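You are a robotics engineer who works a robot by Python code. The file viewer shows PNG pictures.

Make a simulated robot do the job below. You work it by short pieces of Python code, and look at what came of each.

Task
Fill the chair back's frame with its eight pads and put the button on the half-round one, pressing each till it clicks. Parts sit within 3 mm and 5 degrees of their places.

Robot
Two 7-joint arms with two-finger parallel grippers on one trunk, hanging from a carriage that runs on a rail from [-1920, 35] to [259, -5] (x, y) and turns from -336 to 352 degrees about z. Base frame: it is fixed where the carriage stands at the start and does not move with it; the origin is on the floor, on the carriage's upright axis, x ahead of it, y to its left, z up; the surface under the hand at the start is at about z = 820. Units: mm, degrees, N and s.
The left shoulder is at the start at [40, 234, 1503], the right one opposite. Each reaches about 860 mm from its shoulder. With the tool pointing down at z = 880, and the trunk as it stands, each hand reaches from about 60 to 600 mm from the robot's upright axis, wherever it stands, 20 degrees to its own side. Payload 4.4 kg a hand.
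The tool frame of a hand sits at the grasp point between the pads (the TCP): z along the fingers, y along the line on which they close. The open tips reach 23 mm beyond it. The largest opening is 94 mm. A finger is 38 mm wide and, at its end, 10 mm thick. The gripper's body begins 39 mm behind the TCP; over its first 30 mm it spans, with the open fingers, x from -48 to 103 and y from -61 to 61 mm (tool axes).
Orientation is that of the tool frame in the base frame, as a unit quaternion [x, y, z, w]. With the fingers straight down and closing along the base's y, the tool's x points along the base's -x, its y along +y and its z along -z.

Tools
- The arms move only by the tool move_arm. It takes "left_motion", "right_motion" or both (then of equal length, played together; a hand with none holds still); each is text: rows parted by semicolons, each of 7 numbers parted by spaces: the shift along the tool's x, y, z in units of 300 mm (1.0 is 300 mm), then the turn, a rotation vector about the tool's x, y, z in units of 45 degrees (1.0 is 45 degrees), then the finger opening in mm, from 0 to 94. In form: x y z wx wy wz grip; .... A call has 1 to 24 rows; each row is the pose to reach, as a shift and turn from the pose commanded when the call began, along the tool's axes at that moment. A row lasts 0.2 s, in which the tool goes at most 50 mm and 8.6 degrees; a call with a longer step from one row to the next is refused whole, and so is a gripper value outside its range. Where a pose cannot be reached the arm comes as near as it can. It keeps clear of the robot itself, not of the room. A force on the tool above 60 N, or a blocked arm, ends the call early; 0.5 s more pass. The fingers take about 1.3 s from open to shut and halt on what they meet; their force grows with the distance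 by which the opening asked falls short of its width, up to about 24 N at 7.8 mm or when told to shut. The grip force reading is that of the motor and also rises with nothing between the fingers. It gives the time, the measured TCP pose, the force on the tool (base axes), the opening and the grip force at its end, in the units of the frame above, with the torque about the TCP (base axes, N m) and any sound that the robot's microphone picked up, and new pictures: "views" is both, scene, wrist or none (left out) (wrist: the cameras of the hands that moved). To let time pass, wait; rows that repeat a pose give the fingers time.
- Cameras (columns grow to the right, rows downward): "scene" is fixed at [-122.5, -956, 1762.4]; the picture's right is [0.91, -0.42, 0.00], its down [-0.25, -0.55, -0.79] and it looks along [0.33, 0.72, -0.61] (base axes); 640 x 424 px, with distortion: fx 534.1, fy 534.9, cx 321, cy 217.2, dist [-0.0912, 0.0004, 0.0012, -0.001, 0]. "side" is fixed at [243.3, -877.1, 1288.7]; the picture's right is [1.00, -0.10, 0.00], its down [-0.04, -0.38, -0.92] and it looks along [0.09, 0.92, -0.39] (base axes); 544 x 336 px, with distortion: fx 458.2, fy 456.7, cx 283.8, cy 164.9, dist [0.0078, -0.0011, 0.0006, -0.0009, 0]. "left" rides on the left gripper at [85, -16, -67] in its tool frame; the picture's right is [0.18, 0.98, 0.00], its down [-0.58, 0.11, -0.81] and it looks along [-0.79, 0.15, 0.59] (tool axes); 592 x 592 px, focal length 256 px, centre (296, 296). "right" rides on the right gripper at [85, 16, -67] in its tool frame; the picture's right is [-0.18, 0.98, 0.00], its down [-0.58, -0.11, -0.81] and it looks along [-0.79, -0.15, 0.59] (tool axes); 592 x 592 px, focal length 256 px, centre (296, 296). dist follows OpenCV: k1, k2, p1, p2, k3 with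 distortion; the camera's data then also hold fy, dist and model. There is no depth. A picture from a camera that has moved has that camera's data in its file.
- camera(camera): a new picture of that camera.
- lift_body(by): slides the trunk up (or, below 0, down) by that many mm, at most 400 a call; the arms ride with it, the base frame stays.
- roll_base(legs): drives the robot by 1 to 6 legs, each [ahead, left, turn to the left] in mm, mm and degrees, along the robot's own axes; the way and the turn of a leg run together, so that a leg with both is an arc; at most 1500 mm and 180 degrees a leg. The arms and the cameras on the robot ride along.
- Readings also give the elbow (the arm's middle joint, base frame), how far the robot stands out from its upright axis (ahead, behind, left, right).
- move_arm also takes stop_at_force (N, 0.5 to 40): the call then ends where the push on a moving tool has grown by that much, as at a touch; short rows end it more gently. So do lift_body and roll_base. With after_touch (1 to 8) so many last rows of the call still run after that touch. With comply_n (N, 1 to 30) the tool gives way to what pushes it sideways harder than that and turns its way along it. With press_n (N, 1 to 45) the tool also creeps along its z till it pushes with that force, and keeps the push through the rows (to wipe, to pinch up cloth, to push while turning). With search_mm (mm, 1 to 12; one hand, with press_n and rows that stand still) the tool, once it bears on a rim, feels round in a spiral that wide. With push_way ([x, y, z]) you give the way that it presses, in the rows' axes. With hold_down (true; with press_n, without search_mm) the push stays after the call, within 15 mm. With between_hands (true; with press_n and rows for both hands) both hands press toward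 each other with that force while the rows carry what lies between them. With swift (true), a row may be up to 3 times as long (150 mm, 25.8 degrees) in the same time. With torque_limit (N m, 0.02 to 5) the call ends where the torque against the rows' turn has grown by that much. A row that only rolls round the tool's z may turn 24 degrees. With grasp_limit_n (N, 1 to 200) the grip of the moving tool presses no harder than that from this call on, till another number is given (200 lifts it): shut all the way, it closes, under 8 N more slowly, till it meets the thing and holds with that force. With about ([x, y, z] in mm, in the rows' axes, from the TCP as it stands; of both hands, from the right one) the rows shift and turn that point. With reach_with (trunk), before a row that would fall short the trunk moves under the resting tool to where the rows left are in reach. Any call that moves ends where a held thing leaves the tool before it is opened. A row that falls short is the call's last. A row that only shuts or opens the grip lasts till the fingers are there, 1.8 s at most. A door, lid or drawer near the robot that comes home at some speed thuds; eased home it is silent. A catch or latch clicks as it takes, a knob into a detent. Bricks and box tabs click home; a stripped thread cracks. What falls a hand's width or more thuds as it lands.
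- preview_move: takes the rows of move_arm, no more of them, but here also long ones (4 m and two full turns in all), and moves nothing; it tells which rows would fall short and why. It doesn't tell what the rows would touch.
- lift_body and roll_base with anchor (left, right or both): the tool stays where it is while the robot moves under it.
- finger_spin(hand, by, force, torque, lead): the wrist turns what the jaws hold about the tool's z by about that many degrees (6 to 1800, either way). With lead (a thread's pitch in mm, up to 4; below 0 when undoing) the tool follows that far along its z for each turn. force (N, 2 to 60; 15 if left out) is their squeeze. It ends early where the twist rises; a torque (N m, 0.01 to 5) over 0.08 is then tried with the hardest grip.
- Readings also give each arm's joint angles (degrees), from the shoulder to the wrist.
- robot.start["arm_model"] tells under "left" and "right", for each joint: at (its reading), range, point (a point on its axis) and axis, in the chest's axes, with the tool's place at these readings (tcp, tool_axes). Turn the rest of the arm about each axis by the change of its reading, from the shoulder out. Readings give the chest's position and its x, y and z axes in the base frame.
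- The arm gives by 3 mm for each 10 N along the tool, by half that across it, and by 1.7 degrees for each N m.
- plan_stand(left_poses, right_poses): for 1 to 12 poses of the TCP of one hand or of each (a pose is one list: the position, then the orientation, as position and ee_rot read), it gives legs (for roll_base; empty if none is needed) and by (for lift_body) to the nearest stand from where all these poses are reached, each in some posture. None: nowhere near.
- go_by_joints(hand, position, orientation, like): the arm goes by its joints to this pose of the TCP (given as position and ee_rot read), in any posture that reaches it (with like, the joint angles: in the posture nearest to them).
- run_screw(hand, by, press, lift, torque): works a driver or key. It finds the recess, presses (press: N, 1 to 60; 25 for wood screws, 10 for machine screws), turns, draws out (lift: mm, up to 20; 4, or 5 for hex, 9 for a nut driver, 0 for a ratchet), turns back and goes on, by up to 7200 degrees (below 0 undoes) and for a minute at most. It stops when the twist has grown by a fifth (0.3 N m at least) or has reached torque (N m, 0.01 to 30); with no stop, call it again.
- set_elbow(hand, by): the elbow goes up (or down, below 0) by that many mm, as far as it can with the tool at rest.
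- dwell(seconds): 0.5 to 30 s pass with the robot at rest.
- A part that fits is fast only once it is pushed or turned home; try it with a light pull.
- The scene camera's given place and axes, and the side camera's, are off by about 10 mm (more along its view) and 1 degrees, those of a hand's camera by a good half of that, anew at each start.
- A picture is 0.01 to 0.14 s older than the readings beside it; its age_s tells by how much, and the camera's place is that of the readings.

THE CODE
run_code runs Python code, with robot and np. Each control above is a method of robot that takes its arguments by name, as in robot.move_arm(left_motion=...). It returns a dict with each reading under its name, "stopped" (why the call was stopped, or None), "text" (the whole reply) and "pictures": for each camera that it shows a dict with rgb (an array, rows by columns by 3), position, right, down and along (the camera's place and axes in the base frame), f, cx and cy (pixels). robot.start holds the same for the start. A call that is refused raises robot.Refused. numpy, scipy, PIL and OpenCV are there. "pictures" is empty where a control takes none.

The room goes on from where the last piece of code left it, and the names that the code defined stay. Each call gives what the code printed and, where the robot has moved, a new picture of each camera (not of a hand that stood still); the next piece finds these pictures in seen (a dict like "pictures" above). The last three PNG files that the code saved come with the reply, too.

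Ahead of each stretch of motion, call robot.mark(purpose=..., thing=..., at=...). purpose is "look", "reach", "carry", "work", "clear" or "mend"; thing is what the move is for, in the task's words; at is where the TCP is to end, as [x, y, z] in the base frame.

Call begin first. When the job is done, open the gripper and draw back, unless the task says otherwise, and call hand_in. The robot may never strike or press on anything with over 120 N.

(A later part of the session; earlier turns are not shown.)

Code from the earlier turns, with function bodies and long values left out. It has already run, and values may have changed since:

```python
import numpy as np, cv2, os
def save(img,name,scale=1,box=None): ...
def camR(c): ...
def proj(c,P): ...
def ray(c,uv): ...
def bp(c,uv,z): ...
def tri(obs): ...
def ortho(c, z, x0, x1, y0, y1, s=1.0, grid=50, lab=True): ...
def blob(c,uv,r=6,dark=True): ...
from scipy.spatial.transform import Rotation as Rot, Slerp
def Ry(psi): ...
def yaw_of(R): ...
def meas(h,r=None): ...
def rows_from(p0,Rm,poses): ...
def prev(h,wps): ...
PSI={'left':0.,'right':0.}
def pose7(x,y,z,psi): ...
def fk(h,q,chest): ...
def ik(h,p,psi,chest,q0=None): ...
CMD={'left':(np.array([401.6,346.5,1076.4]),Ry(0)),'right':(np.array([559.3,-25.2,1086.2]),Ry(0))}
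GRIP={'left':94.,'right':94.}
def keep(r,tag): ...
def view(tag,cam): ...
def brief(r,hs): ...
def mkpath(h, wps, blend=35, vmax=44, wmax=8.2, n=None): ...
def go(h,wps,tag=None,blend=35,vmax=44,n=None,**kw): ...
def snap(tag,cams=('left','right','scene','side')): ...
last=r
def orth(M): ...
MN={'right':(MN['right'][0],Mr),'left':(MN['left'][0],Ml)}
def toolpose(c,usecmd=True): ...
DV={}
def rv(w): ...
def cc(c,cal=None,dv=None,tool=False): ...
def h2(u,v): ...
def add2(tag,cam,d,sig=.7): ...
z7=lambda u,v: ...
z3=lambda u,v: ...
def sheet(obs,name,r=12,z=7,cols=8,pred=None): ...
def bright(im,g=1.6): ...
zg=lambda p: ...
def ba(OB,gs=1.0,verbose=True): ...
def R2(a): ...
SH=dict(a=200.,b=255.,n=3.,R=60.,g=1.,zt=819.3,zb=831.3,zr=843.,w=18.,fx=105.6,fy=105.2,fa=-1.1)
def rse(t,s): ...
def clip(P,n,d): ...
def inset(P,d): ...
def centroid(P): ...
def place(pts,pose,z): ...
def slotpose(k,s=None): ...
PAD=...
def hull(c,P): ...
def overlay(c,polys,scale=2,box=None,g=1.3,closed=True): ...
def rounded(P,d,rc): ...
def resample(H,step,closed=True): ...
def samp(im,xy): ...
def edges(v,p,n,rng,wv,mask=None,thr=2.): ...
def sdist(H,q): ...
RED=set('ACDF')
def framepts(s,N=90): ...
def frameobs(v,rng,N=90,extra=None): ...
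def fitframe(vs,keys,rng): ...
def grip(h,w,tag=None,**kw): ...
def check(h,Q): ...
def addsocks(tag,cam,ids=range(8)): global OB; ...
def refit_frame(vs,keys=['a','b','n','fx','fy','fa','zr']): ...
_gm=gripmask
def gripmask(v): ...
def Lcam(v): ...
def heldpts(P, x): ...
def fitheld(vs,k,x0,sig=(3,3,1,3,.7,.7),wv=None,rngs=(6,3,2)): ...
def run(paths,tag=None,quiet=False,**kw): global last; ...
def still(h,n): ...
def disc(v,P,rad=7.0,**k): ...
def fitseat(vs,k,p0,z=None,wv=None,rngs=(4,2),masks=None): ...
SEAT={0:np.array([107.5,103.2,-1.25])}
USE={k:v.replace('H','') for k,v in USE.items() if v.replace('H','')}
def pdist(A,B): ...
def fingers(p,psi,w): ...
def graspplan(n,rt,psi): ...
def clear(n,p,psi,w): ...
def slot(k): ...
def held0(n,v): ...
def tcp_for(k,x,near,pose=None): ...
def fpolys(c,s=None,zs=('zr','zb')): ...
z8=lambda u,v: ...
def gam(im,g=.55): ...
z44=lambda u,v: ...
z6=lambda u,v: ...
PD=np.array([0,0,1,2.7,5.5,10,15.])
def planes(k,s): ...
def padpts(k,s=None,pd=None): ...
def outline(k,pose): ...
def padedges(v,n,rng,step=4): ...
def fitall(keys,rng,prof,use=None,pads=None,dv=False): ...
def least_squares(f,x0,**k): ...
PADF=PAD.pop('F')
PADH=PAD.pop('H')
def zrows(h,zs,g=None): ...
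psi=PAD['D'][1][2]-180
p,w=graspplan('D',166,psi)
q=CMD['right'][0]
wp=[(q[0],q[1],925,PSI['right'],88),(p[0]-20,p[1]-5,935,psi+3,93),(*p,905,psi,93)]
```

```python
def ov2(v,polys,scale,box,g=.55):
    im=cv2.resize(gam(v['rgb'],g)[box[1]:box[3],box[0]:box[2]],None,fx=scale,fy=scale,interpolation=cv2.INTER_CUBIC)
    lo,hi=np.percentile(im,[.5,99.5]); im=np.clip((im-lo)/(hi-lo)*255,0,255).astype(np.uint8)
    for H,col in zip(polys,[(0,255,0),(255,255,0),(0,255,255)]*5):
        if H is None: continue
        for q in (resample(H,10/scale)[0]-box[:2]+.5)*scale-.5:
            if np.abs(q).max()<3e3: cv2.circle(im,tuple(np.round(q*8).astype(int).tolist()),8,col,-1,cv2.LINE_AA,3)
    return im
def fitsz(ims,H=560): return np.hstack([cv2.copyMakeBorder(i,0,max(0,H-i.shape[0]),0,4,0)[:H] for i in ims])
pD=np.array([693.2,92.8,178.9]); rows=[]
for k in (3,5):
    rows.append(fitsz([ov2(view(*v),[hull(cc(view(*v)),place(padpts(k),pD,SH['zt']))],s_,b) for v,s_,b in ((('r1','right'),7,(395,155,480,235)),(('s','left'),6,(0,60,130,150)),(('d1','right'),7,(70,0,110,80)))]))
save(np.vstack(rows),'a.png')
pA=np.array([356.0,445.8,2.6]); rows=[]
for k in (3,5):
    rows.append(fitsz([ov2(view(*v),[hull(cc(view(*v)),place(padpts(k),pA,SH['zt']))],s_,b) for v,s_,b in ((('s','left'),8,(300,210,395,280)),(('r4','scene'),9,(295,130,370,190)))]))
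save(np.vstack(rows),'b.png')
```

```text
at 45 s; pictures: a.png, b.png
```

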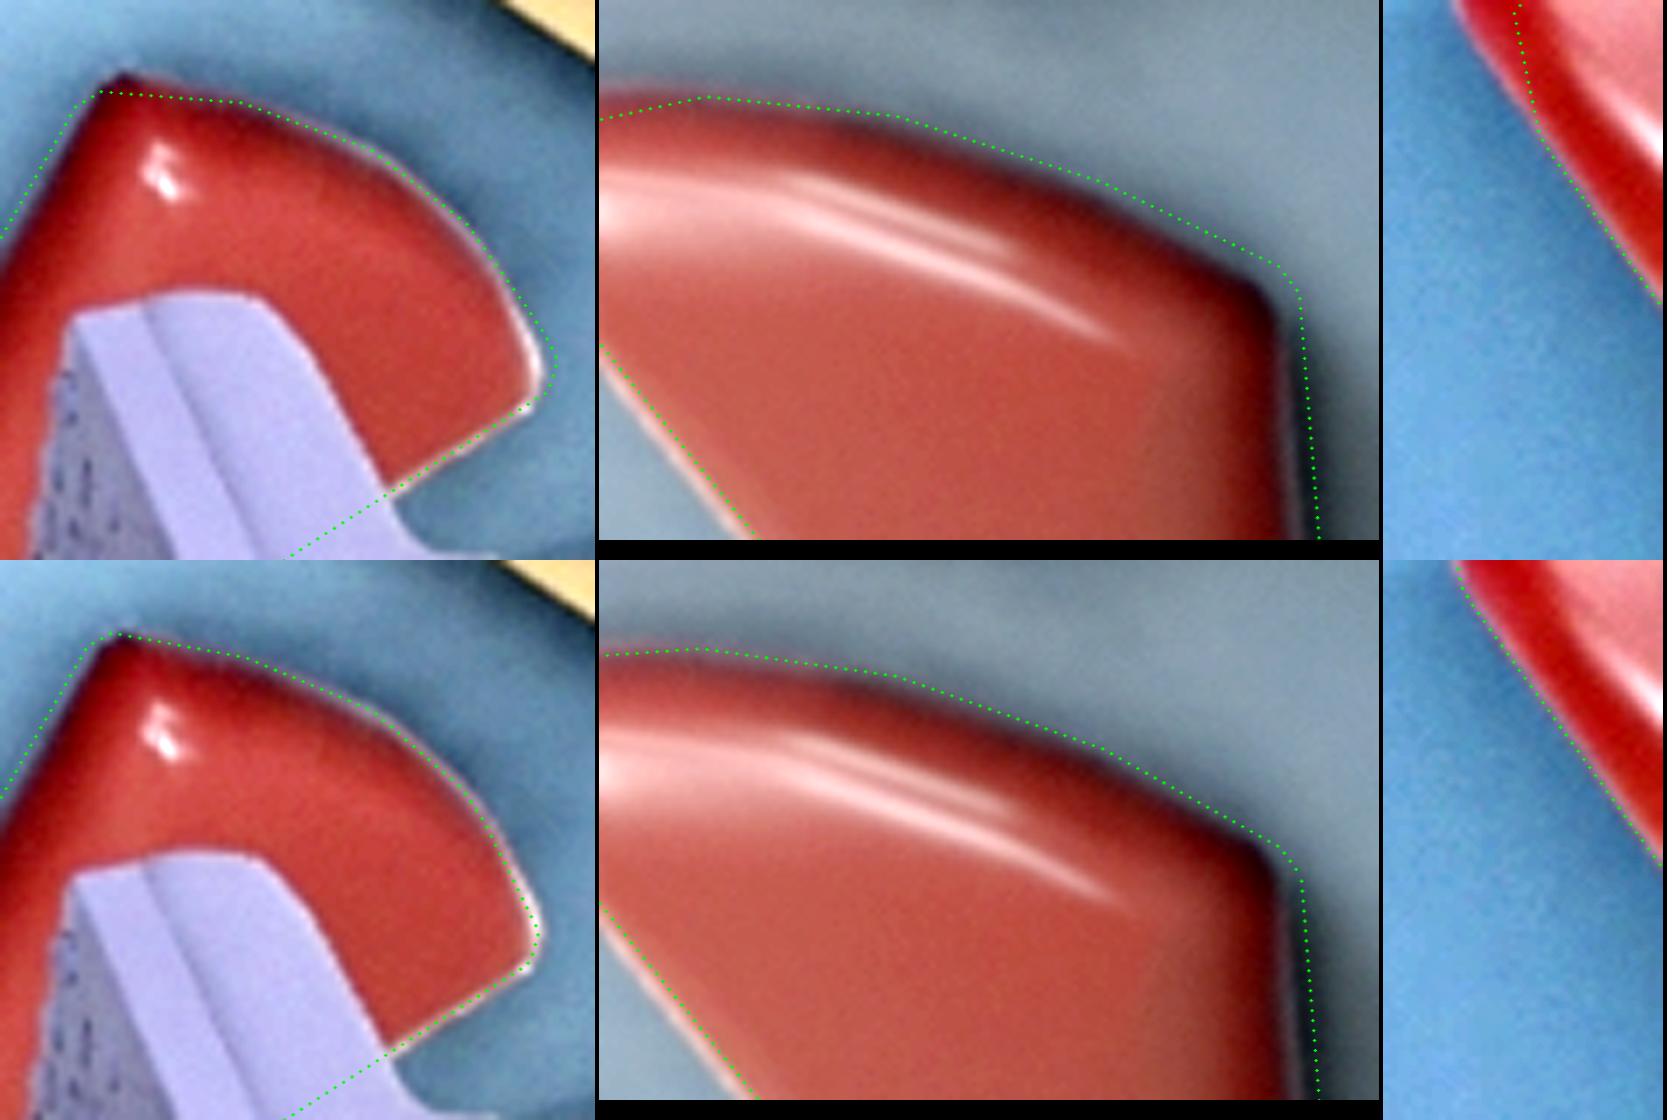

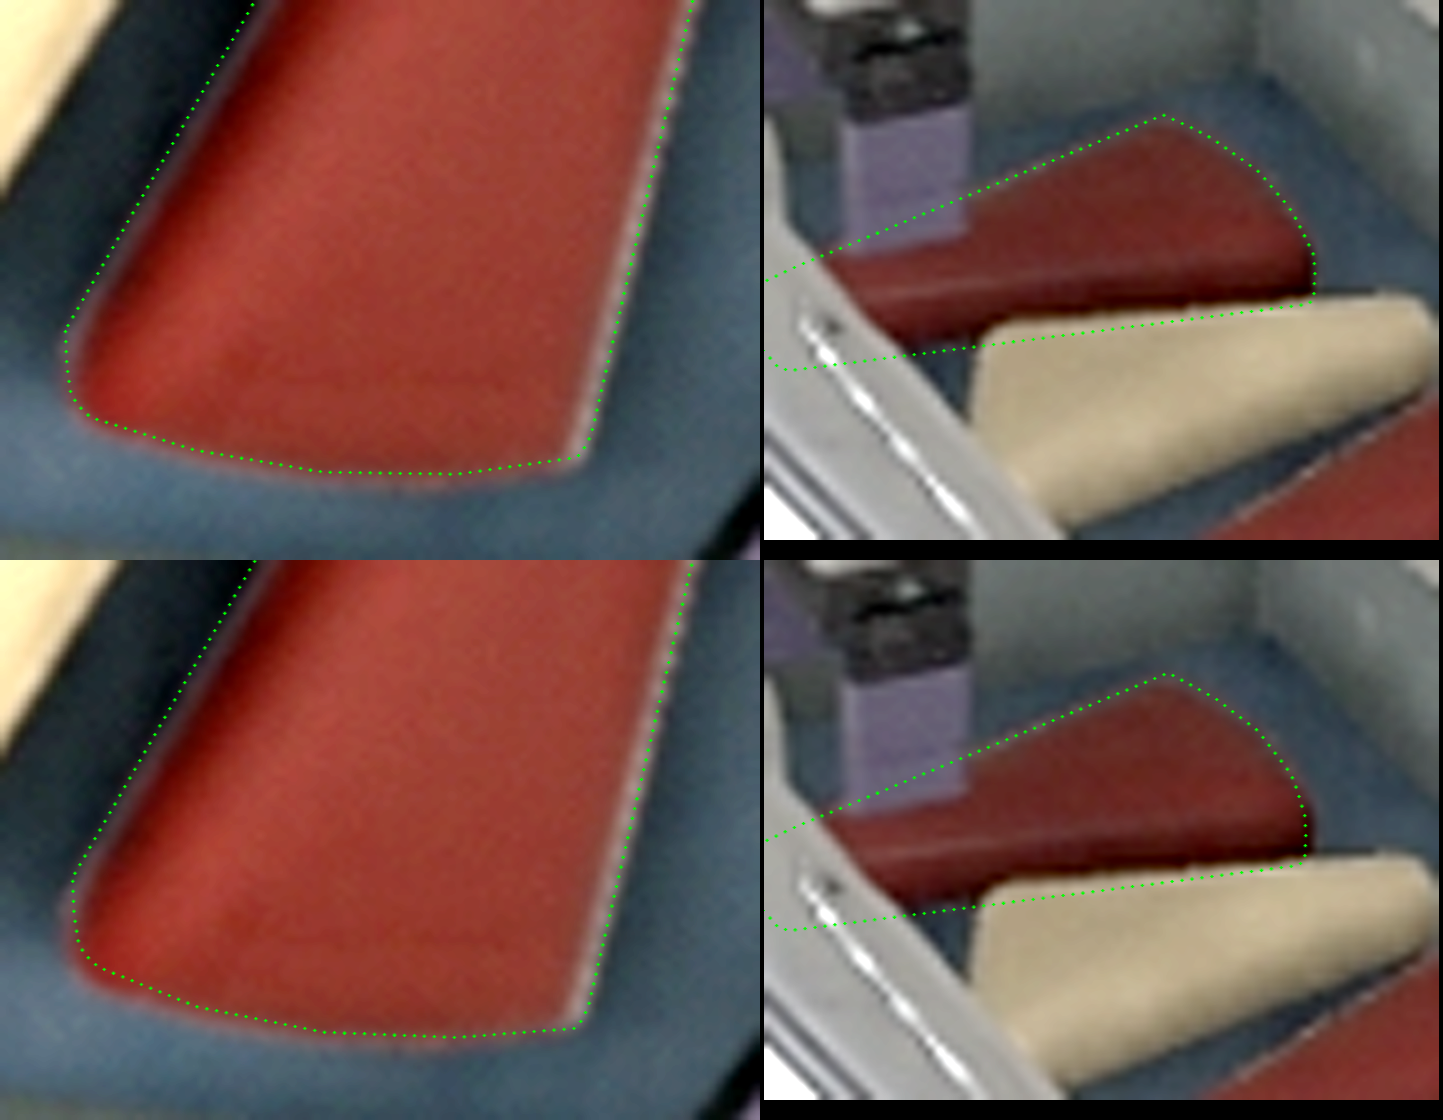

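```python
def edges2(v,p,n,rng,mask):
    # strong sharp edges by colour gradient, shaded ones by log chroma
    if 'lg' not in v: v['lg']=dict(rgb=v['rgb'],fl=(60*np.log(v['rgb'].astype(np.float32)+10)))
    q1,i1=edges(v,p,n,rng,None,mask,14); q2,i2=edges(v['lg'],p,n,rng,[1,0,-1],mask,3.5)
    k=~np.isin(i2,i1); return np.vstack([q1,q2[k]]),np.r_[i1,i2[k]]
def grazing(c,W,p,n,z0):
    # silhouette samples that belong to the base edge and are seen steeply from above
    B=W[W[:,2]<z0+.01]; Hb=hull(c,B); onb=np.abs(sdist(Hb,p))<.7
    a=bp(c,p,z0).reshape(-1,3); t=bp(c,p+np.c_[-n[:,1],n[:,0]],z0).reshape(-1,3)-a; t/=np.linalg.norm(t,axis=1)[:,None]
    d=c['position']-a; s=np.abs(d[:,0]*t[:,1]-d[:,1]*t[:,0])/np.linalg.norm(d,axis=1)
    return onb&(s<.33)
def padedges(v,n,rng,step=4):
    c=cc(v); k,p=PAD[n]; W=place(padpts(k),p,SH['zt']); H=hull(c,W); m=gripmask(v)
    for o,(ko,po) in PAD.items():
        if o!=n:
            Ho=hull(c,place(padpts(ko),po,SH['zt']))
            if Ho is not None and np.abs(Ho).max()<5e3:
                cv2.fillConvexPoly(m,np.round(Ho).astype(np.int32),1); cv2.polylines(m,[np.round(Ho).astype(np.int32)],True,1,5)
    p,nn=resample(H,step)
    if n in RED: ok=~grazing(c,W,p,nn,SH['zt']); p=p[ok]; nn=nn[ok]
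    return edges2(v,p,nn,rng,m)[0]
def rob(r,s): return np.sign(r)*s*np.sqrt(np.log1p((r/s)**2))
def fitall(keys,rng,prof,use=None,pads=None,dv=False):
    global EE
    use=use or USE; pads=pads or sorted({n for v in use for n in use[v]})
    EE=E={(v,n):padedges(view(*v),n,rng if v[1] in MN else min(rng,2)) for v in use for n in use[v] if n in pads}; C={v:cc(view(*v)) for v in use}
    pi=[0,2,3,4,5,6] if prof else []; hv=[v for v in use if v[1] in MN] if dv else []; m=len(keys)+len(pi)
    x0=np.concatenate([[SH[k] for k in keys],PD[pi]]+[PAD[n][1] for n in pads]+[DV.get(v,np.zeros(6)) for v in hv])
    def un(x):
        s=dict(SH); s.update(zip(keys,x)); pd=PD.copy(); pd[pi]=x[len(keys):m]
        return s,pd,dict(zip(pads,x[m:m+3*len(pads)].reshape(-1,3))),dict(zip(hv,x[m+3*len(pads):].reshape(-1,6)))
    cache={}; VV={v:view(*v) for v in hv}
    def f(x,rep=False):
        s,pd,ps,dd=un(x); key=x[:m].tobytes()
        if key not in cache: cache[key]={n:padpts(PAD[n][0],s,pd) for n in pads}
        W={n:place(cache[key][n],ps[n],s['zt']) for n in pads}
        for v in hv: C[v]=cc(VV[v],dv=dd[v])
        res=[sdist(hull(C[v],W[n]),q) for (v,n),q in E.items()]
        if rep: return dict(zip(E,res))
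        res=[rob(np.concatenate(res),max(.6,rng/4))/2]
        if prof: res.append((pd-PD)*.3)
        for v in hv: res.append(dd[v]/[.4,.4,.4,.08,.08,.08])
        return np.concatenate(res)
    s_=least_squares(f,x0,max_nfev=20)
    s,pd,ps,dd=un(s_.x); rep=f(s_.x,True); SH.update(s); PD[:]=pd; DV.update(dd)
    for n in pads: PAD[n][1]=ps[n]
    return rep
PAD['F']=PADF; PAD['H']=PADH
for n,po in dict(A=[358.3,445.8,2.6],B=[680.2,341.6,178.1],C=[426.5,222.4,10.2],D=[689.5,92.3,179],E=[367.1,-64.7,-3],F=[630,-133.9,188.5],G=[383.5,-303.7,1],H=[272,-334.7,80.5]).items(): PAD[n][1]=np.array(po)
PD[:]=[0,0,1,2.7,5.5,10,15]; SH.update(a=197.9,b=251.8,R=57.)
UA={**USE,('r3','right'):'H',('r4','right'):'H',('f1','right'):'EFG',('f2','right'):'EF',('d1','right'):'DCE'}
for rng in (4,3,2.5): rep=fitall(['a','b','n','R','Rh','rc'],rng,True,UA,dv=True)
print({k:round(float(v),2) for k,v in SH.items()},PD.round(1))
for n in PAD: print(n,PAD[n][0],PAD[n][1].round(1),[(v[0]+v[1][:2],len(r_),round(float(np.median(r_)),2),round(float(r_.std()),2)) for (v,m),r_ in rep.items() if m==n])
print({v:DV[v].round(2).tolist() for v in UA if v in DV})
def showfit(v,scale,box,names):
    vv=view(*v); im=ov2(vv,[x for n in names for x in (hull(cc(vv),place(padpts(PAD[n][0]),PAD[n][1],SH['zt'])),None,None)],scale,box)
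    for n in names:
        for q in EE.get((v,n),[]): cv2.circle(im,tuple(np.round(((q-box[:2]+.5)*scale-.5)*8).astype(int).tolist()),10,(255,0,255),-1,cv2.LINE_AA,3)
    return im
save(showfit(('f1','right'),3,(130,0,592,350),'EF'),'a.png'); save(showfit(('r1','right'),3.2,(30,0,490,300),'DEFG'),'b.png')
PADF=PAD.pop('F'); PADH=PAD.pop('H')
```

```text
{'a': 198.06, 'b': 252.21, 'n': 2.94, 'R': 56.05, 'g': 0.0, 'zt': 820.7, 'zb': 832.7, 'zr': 844.8, 'w': 18.0, 'fx': 105.51, 'fy': 103.66, 'fa': -1.34, 'rc': 3.83, 'Rh': 56.34} [ 0.8  0.   0.7  3.   8.9 15.8 16.5]
A 3 [359.3 448.6   2.6] [('sle', 76, -0.39, 0.49), ('r4le', 75, -0.19, 0.52)]
B 6 [682.8 342.4 178.2] [('sle', 86, 0.48, 0.41), ('r4le', 94, 0.37, 0.31)]
C 1 [426.4 224.3  10.5] [('sle', 28, -0.95, 2.02), ('r4le', 12, -0.96, 1.45), ('sri', 49, 0.01, 0.65), ('r4sc', 26, -0.24, 0.44), ('ssi', 13, -0.1, 0.38), ('d1ri', 78, -0.05, 0.18)]
D 5 [691.2  93.6 178.9] [('sle', 62, -0.02, 1.49), ('r4le', 50, -1.17, 1.21), ('sri', 45, -0.09, 0.38), ('r1ri', 55, -0.9, 0.5), ('ssc', 39, -0.66, 0.27), ('ssi', 39, -0.41, 0.31), ('d1ri', 180, -0.02, 0.38)]
E 2 [367.8 -62.6  -3.5] [('sri', 85, 0.68, 0.14), ('r1ri', 91, 0.25, 0.34), ('r2ri', 93, 0.13, 0.42), ('ssc', 32, -0.16, 0.25), ('ssi', 37, 0.22, 0.4), ('f1ri', 164, 0.15, 0.38), ('f2ri', 87, -0.07, 0.24), ('d1ri', 59, -0.15, 0.23)]
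G 4 [ 385.6 -305.4    1. ] [('r1ri', 127, 0.25, 0.19), ('f1ri', 88, -0.01, 0.51)]
F 7 [ 630.4 -133.1  188.5] [('sri', 73, -0.07, 0.29), ('r1ri', 74, -0.02, 0.32), ('r2ri', 26, -0.07, 0.82), ('ssc', 21, -0.31, 0.37), ('ssi', 21, -0.54, 0.26), ('f1ri', 127, -0.17, 0.38), ('f2ri', 116, -0.1, 0.55)]
H 0 [ 271.5 -334.8   80.4] [('r3ri', 92, 0.06, 0.28), ('r4ri', 114, -0.05, 0.38)]
{('s', 'left'): [-0.25, 0.2, -0.29, 0.06, 0.06, 0.01], ('r4', 'left'): [0.07, 0.26, -0.09, 0.07, -0.0, -0.0], ('s', 'right'): [-0.04, 0.14, -0.19, 0.03, 0.01, 0.0], ('r1', 'right'): [0.14, -0.02, 0.01, -0.01, -0.02, -0.01], ('r2', 'right'): [-0.27, 0.12, -0.16, 0.01, 0.07, 0.04], ('r3', 'right'): [-0.14, 0.02, 0.0, 0.0, 0.02, -0.0], ('r4', 'right'): [0.14, -0.02, -0.01, -0.0, -0.01, 0.0], ('f1', 'right'): [-0.04, -0.0, -0.52, 0.02, 0.03, -0.01], ('f2', 'right'): [0.31, -0.53, 0.54, -0.02, -0.0, -0.0], ('d1', 'right'): [0.07, -0.02, -0.23, 0.04, -0.0, -0.02]}
at 45 s; pictures: a.png, b.png
```

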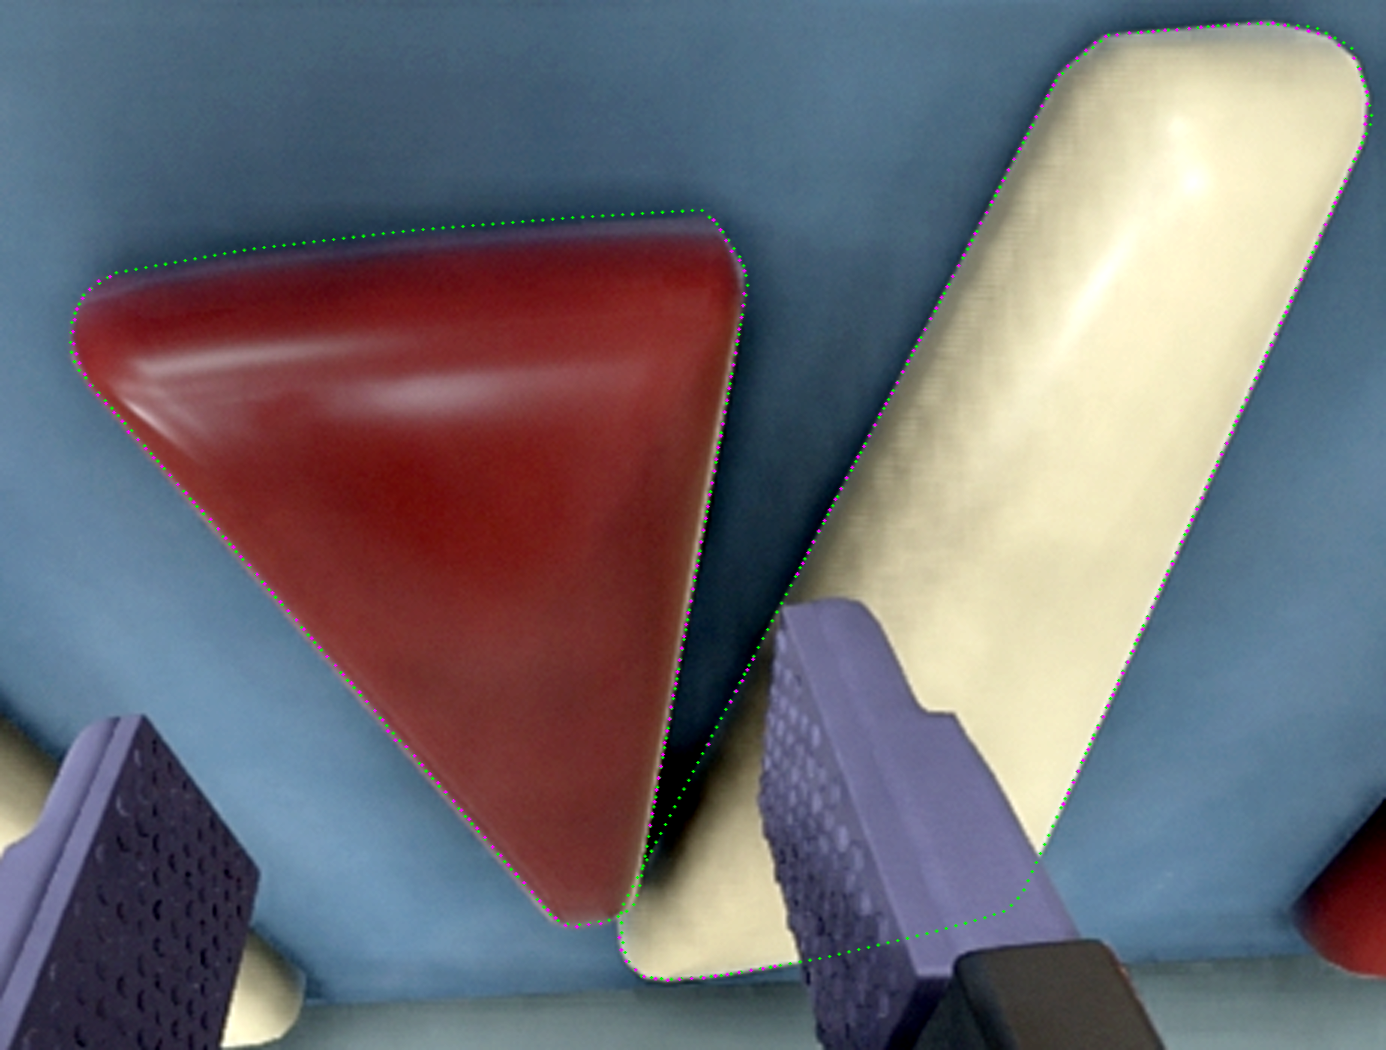

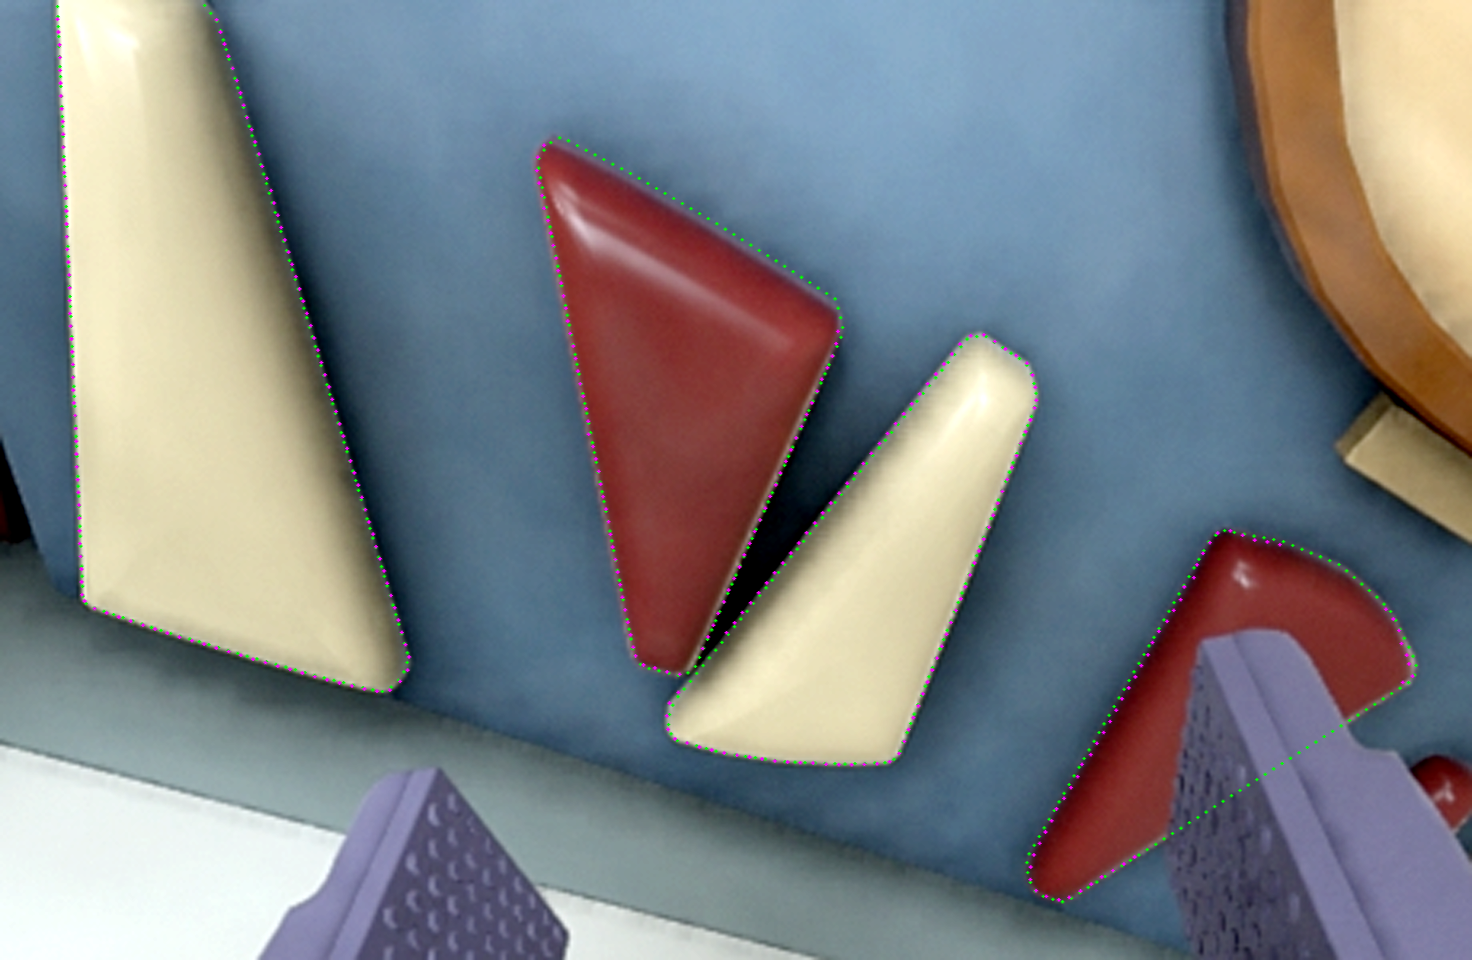

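```python
def fitheld(vs,k,x0,sig=(3,3,.5,3,.5,.5),rngs=(6,3,2),red=True,skip=True):
    P=padpts(k); x=np.array(x0,float)
    for rng in rngs:
        E=[]
        for v in vs:
            c=Lcam(v); p,n=resample(hull(c,heldpts(P,x)),4)
            if skip: ok=~grazing(c,heldpts(P,np.r_[x[:4],0,0]),p,n,x[2]); p=p[ok]; n=n[ok]
            E.append((c,edges2(v,p,n,rng,_gm(v))[0]))
        def f(x): return np.r_[rob(np.concatenate([sdist(hull(c,heldpts(P,x)),q) for c,q in E]),max(.7,rng/4))/2.5,(x-x0)/sig]
        s=least_squares(f,x); x=s.x
    print('held',x.round(2),'n',len(s.fun),'rms',(s.fun[:-6].std()*2.5).round(2)); return x
xF=fitheld([view('f3','right')],7,[152.5,12.7,-36.2,184,0,0])
print('F fit origin in frame',np.array([140.8,-48.5])+R2(97.65)@xF[:2],97.65+xF[3]-360,'slot',slot(7))
PAD['D'][1]=np.array([692.,93.3,178.9]); psi=-1.1; p,w=graspplan('D',165,psi); print(p,w)
r=go('right',[(*p,890,psi,94),(*p,857.0,psi,94)],vmax=12,stop_at_force=6)
if not r['stopped']:
    r=grip('right',0,'d3'); x0=held0('D',view('d3','right')); print(x0.round(2))
    xD=fitheld([view('d3','right')],5,x0); print('from width',(r['right_grip_width']+2.3)/.4565-19)
```

```text
held [151.56  13.59 -36.43 184.12   0.13   0.  ] n 114 rms 0.36
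F fit origin in frame [107.15671934  99.90106173] -78.23269486817492 slot [107.44041096 103.00412516 -78.34285714]
[527.0304075  96.467578 ] 83.99359857557516
right pos [526.5  96.4 857.4] yaw -0.9 tilt [ 0.11 -0.12] cmd [527.   96.5 857. ] F [-0.4, 0.4, 0.4] T [0.01, -0.02, 0.0] grip 93.7 0.0 q [49, -22, -67, 14, 42, -62, 41] elbow [ 300.  -68. 1191.]
 t 48.4 stopped: None | right joints allow a turn about the tool's z of: [10.0, -210.0] | chest position: [1.1, -0.7, 1402.9]
right pos [526.6  96.7 857.5] yaw -1.4 tilt [0. 0.] cmd [527.   96.5 857. ] F [-0.3, 0.4, 0.0] T [-0.03, 0.02, 0.05] grip 82.7 24.2 q [49, -22, -67, 14, 42, -62, 42] elbow [ 301.  -68. 1193.]
 t 49.8 stopped: None | right joints allow a turn about the tool's z of: [10.0, -210.0] | chest position: [1.1, -0.6, 1402.9]
[165.2    0.15 -37.03 180.19   0.     0.  ]
held [165.22  -0.95 -37.01 179.72  -0.13   0.  ] n 165 rms 0.25
from width 167.19934282584884
at 50 s; pictures: scene, right, side
```

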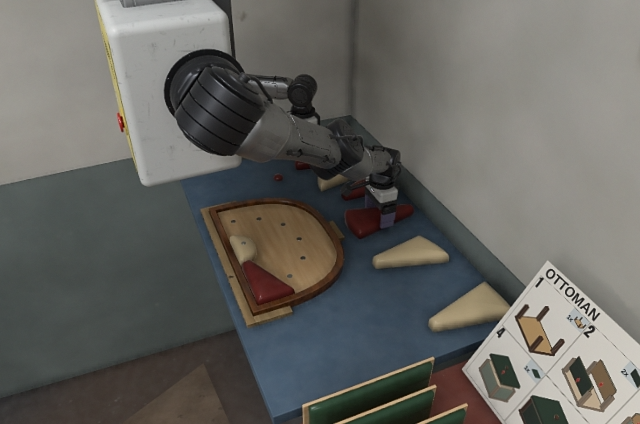

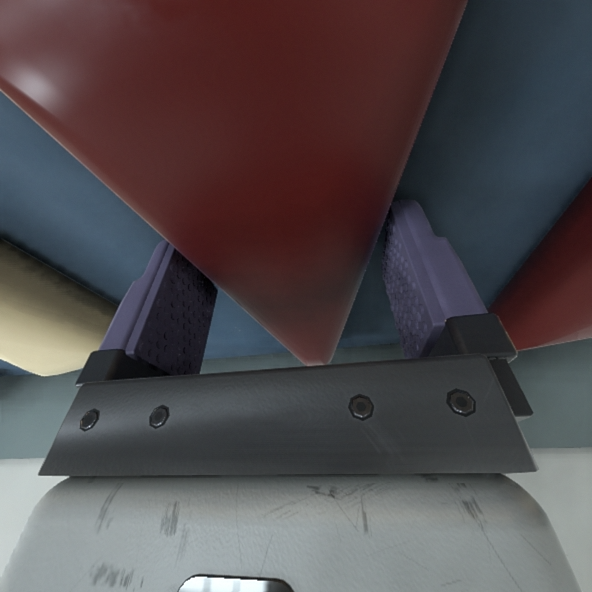

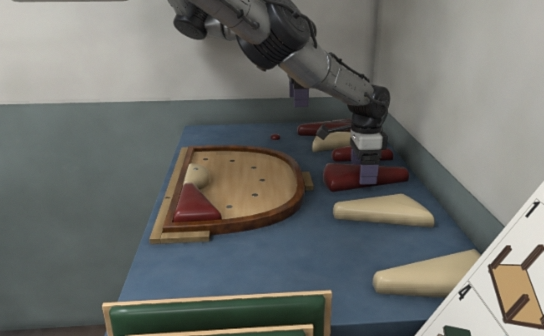

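```python
xD2=xD.copy(); xD2[0]=167.3
p,psi=tcp_for(5,xD2,153); print(p,psi)
q=CMD['right'][0]
Q=mkpath('right',[(q[0]-4,q[1],925,PSI['right'],0),(p[0]+3,p[1],922,psi,0),(*p,890,psi,0)],blend=[25,16])
if check('right',Q):
    robot.mark(purpose='carry',thing='long red pad',at=[*p,869.5])
    r=run({'right':Q},'d4'); PADD=PAD.pop('D'); snap('d4b',('scene','side'))
    v=view('d4','right'); c=cc(v); print(c['P'],yaw_of(c['R'])); fitheld([v],5,xD)
    H=hull(Lcam(v),heldpts(padpts(5),xD))
    Ws=place(heldpts(padpts(5),xD),np.r_[c['P'][:2],yaw_of(c['R'])],c['P'][2])
    save(ov2(v,[H,hull(c,place(padpts(7),slot(7),SH['zb'])),hull(c,place(padpts(0),SEAT[0],SH['zb']))],2.3,(0,0,592,400),.8),'a.png')
    save(np.vstack([ov2(view('d4b',k),[hull(cc(view('d4b',k)),Ws)],7,b,.8) for k,b in (('scene',(200,225,360,325)),('side',(155,160,315,240)))]),'b.png')
```

```text
[256.69415398  27.24991832] 153.362619102276
preview: every row is in reach
right pos [258.5  26.3 888.8] yaw 153.3 tilt [ 0.11 -0.03] cmd [256.7  27.2 890. ] F [0.5, -0.2, -1.6] T [0.0, 0.02, 0.05] grip 82.7 24.0 q [50, 11, -112, 102, 44, -75, -48] elbow [ 324. -279. 1158.]
 t 54.7 stopped: None | right joints allow a turn about the tool's z of: [290.0, -150.0] | chest position: [1.1, -0.6, 1403.0]
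[257.62953222  26.12686662 888.16070184] 153.36900427770183
held [163.96  -1.28 -37.12 179.59  -0.12   0.02] n 144 rms 0.3
at 55 s; pictures: scene, right, side, a.png, b.png
```

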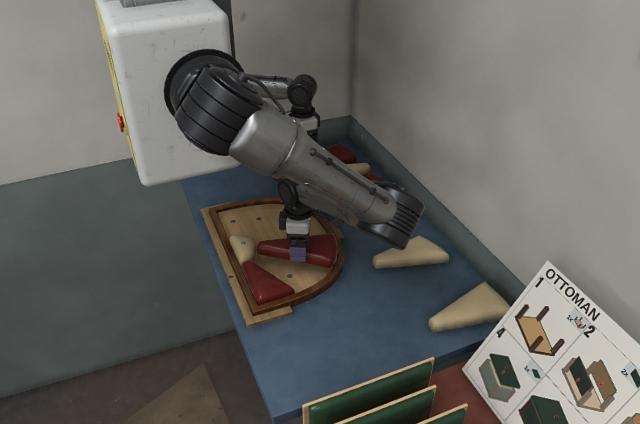

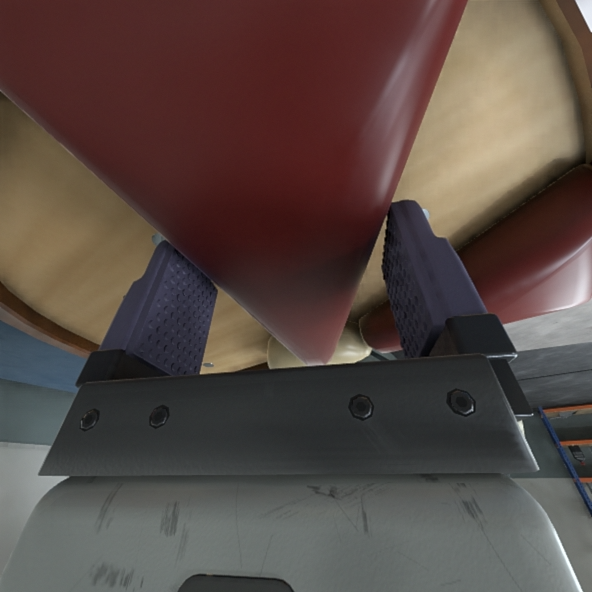

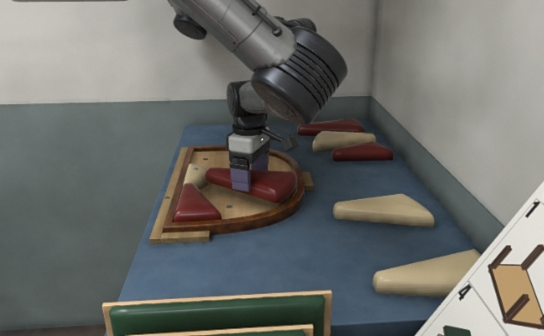

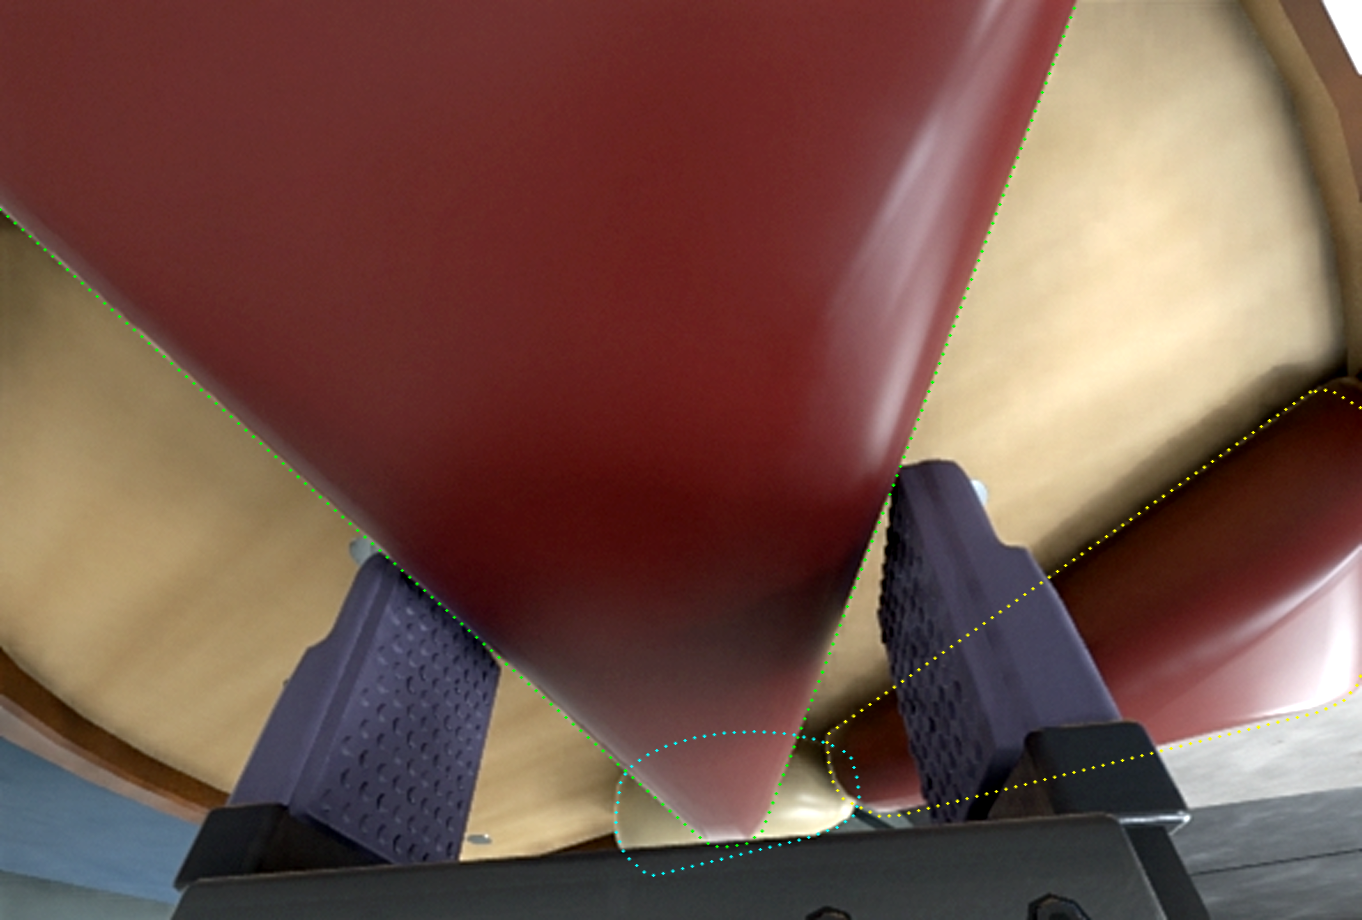

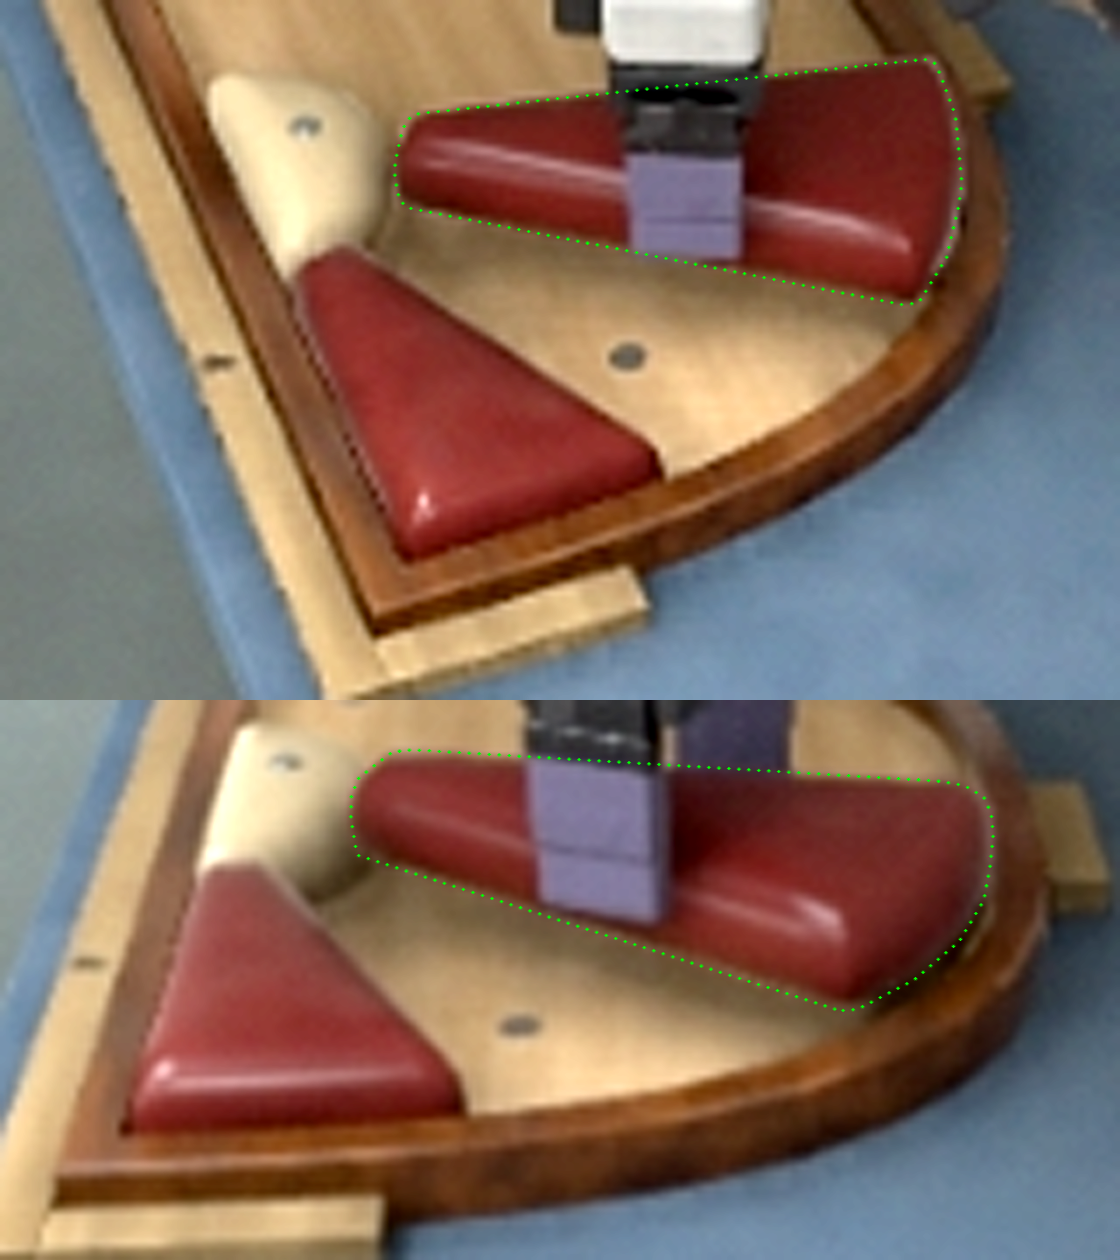

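```python
r=run(zrows('right',(887,884,881,878,875,872,869,866)),'d5',stop_at_force=6)
print(cc(view('d5','right'))['P'])
```

```text
right pos [255.   28.6 871.1] yaw 153.3 tilt [-0.17  0.28] cmd [256.7  27.2 871.1] F [-0.1, 3.8, -3.0] T [0.02, 0.07, 0.04] grip 82.7 23.5 q [49, 10, -113, 99, 43, -73, -48] elbow [ 313. -275. 1149.]
 t 56.9 stopped: stopped in row 8 (right hand): the force on the tool changed by as much as was asked; the commanded pose now lies on the row's line, as far along as the tool got | right joints allow a turn about the tool's z of: [280.0, -150.0] | chest position: [1.0, -0.2, 1402.9] | heard: snap | stopped in row 8 (right hand): the force on the tool changed by as much as was asked; the commanded pose now lies on the row's line, as far along as the tool got
[255.24152459  28.37869545 871.07859475]
at 57 s; pictures: scene, right, side
```

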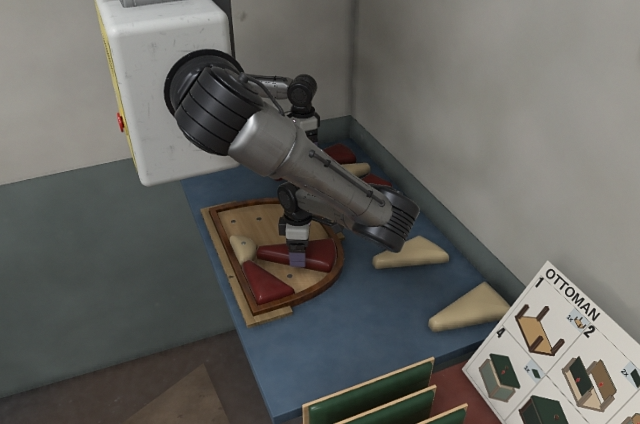

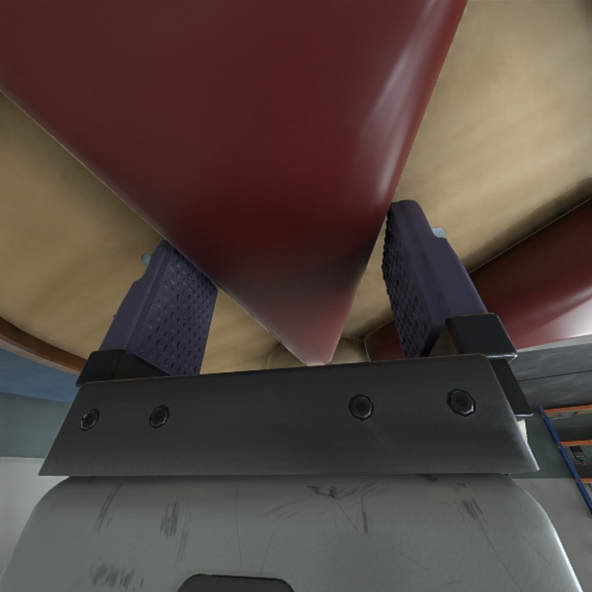

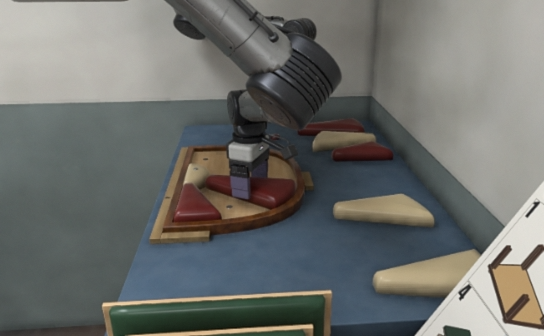

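```python
robot.mark(purpose='work',thing='long red pad',at=[255.3,28.4,870])
r=run({'right':np.array([[255.6,28.2,z,PSI['right'],0] for z in (868,866)])})
cs,cd=cc(view('s','scene')),cc(view('s','side'))
d=ray(cd,[(543,185),(421,335)]); nrm=np.cross(d[0],d[1])
for uv in [(547.7,260.3),(462,369)]:
    e=ray(cs,uv)[0]; print('sheet',cs['position']+e*((cd['position']-cs['position'])@nrm)/(e@nrm))
def simq(h,q0,Q,chest=np.array([1,0,1403.])):
    q=np.array(q0,float); out=[]; p0,Rm,_=fk(h,q,chest); a=np.r_[p0,Q[0][3]]
    for b in Q:
        for t in (.25,.5,.75,1,1):
            g=a+(b[:4]-a)*t
            def err(q): p,R,_=fk(h,q,chest); return np.r_[g[:3]-p,Rot.from_matrix(Ry(g[3])@R.T).as_rotvec()*300]
            e=err(q); J=np.stack([(e-err(q+np.eye(7)[i]*.01))/.01 for i in range(7)],1)
            q=q+J.T@np.linalg.solve(J@J.T+1e-2*np.eye(6),e)
        a=b[:4]; out.append(np.r_[q,fk(h,q,chest)[2][3]])
    return np.array(out)
def lin(*W,n=10): W=np.array(W,float); return np.vstack([a+(b-a)*np.linspace(0,1,n)[:,None] for a,b in zip(W[:-1],W[1:])])
print(simq('right',[19,12,-32,77,20,-87,23],lin((480,-158,857,4.5),(480,-158,920,4.5),(140,-48,920,97.6),(140,-48,888,97.6)))[-1].round(),'real 6 26 -79 119 10 -94 -17')
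print(simq('right',[49,-22,-67,14,42,-62,42],lin((527,96,857,-1),(523,96,925,-1),(257,27,922,153),(257,27,890,153)))[-1].round(),'real 50 11 -112 102 44 -75 -48')
print(simq('right',[36,59,-96,109,39,-56,-102],lin((276,-307,857,170.5),(274,-300,920,168),(165,-5,925,97)))[-1].round(),'real 15 19 -83 119 17 -101 -10')
o=simq('left',last['left_joint angles'],lin((401,346,976,0),(547,246,905,10),(547,246,857,10),(547,246,920,10),(138,223,920,76),(138,223,870,76),(138,223,925,76),(519,456,925,2),(519,456,857,2),(519,456,920,2),(253,170,920,24),(253,170,870,24),(253,170,925,24),(540,347,920,-2),(540,347,860,-2),(540,347,930,-2),(195,-12,930,-232),(195,-12,890,-232)))
print(o[9::10].round()); print('max elbow y per leg',o[:,8].reshape(-1,10).max(1).round())
```

```text
right pos [254.8  28.7 871. ] yaw 153.3 tilt [0.25 0.06] cmd [255.6  28.2 866. ] F [-1.0, -0.4, 12.0] T [-0.16, -0.09, -0.02] grip 82.7 24.1 q [49, 10, -113, 99, 43, -73, -48] elbow [ 311. -272. 1151.]
 t 57.5 stopped: None | right joints allow a turn about the tool's z of: [280.0, -150.0] | chest position: [-0.6, -0.5, 1403.6]
sheet [ 600.90124778 -422.14144332 1066.1101175 ]
sheet [ 457.49233098 -413.51727181  795.83363811]
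[   5.   26.  -78.  119.   10.  -95.  -18.   77. -369. 1054.] real 6 26 -79 119 10 -94 -17
[  51.   11. -112.  103.   44.  -75.  -47.  322. -276. 1157.] real 50 11 -112 102 44 -75 -48
[  15.   19.  -83.  119.   17. -101.  -10.  136. -329. 1052.] real 15 19 -83 119 17 -101 -10
[[  33.   24.  -41.   71.   38.  -85.   36.  249.  369. 1120.]
 [  32.   21.  -42.   61.   37.  -78.   33.  252.  349. 1114.]
 [  33.   25.  -41.   73.   39.  -87.   37.  249.  374. 1123.]
 [ -34.   33.  -25.  134.    9.  -89.  115. -116.  425. 1120.]
 [ -33.   31.  -27.  125.    8.  -81.  114. -114.  416. 1112.]
 [ -34.   33.  -25.  135.   10.  -90.  116. -116.  426. 1120.]
 [  29.   43.  -35.   69.   51.  -80.   10.  202.  476. 1165.]
 [  30.   37.  -36.   54.   49.  -71.    4.  218.  444. 1146.]
 [  29.   42.  -35.   68.   51.  -79.   10.  203.  474. 1163.]
 [  -4.   33.  -43.  123.   20.  -96.   76.   41.  419. 1076.]
 [  -5.   32.  -45.  115.   18.  -88.   74.   36.  411. 1072.]
 [  -4.   33.  -43.  124.   21.  -97.   76.   42.  420. 1076.]
 [  32.   35.  -40.   72.   45.  -83.   17.  230.  430. 1144.]
 [  32.   30.  -41.   60.   44.  -75.   13.  237.  404. 1131.]
 [  32.   35.  -39.   74.   46.  -84.   18.  230.  434. 1146.]
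 [  44.   14. -108.  116.   37.  -88. -122.  290.  299. 1129.]
 [  42.   14. -110.  110.   35.  -83. -124.  279.  297. 1119.]]
max elbow y per leg [514. 369. 374. 431. 425. 426. 503. 476. 474. 487. 419. 420. 449. 430. 434. 459. 299.]
at 58 s; pictures: scene, side
```

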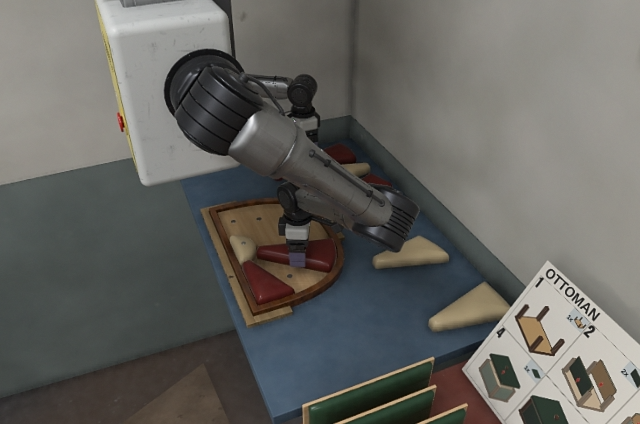

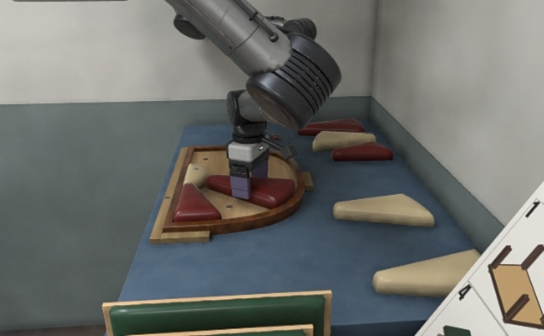

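```python
robot.mark(purpose='clear',thing='long red pad',at=[255.6,28.2,930])
r=run({'right':np.array([[255.6,28.2,870.3,PSI['right'],0],[255.6,28.2,870.3,PSI['right'],92]])})
psi=PAD['E'][1][2]; pE,w=graspplan('E',144,psi); print(pE,w,centroid(planes(2,SH)))
Q=mkpath('right',[(255.6,28.2,935,PSI['right'],92),(pE[0]-30,pE[1]+2,935,psi,86)],blend=30)
if check('right',Q):
    robot.mark(purpose='reach',thing='cream pad (second from left)',at=[*pE,860])
    r=run({'right':Q},'e1')
```

```text
right pos [255.4  26.4 869.7] yaw 153.3 tilt [0.14 0.09] cmd [255.6  28.2 870.3] F [-0.3, 0.1, 0.0] T [0.03, 0.02, -0.02] grip 91.6 0.1 q [49, 10, -113, 99, 43, -73, -48] elbow [ 313. -274. 1148.]
 t 58.5 stopped: None | right joints allow a turn about the tool's z of: [280.0, -150.0] | chest position: [-0.7, -0.4, 1403.2]
[511.49810703 -71.35591514] 74.40737265118888 [162.50552001  -2.99117835]
preview: every row is in reach
right pos [481.  -70.4 935.4] yaw -3.6 tilt [-0.23  0.01] cmd [481.5 -69.4 935. ] F [0.2, 0.0, -0.3] T [-0.03, 0.01, 0.01] grip 85.9 0.1 q [40, 19, -66, 84, 43, -88, 59] elbow [ 284. -327. 1132.]
 t 63.3 stopped: None | right joints allow a turn about the tool's z of: [150.0, -250.0] | chest position: [-0.0, 0.3, 1402.4]
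at 63 s; pictures: scene, right, side
```

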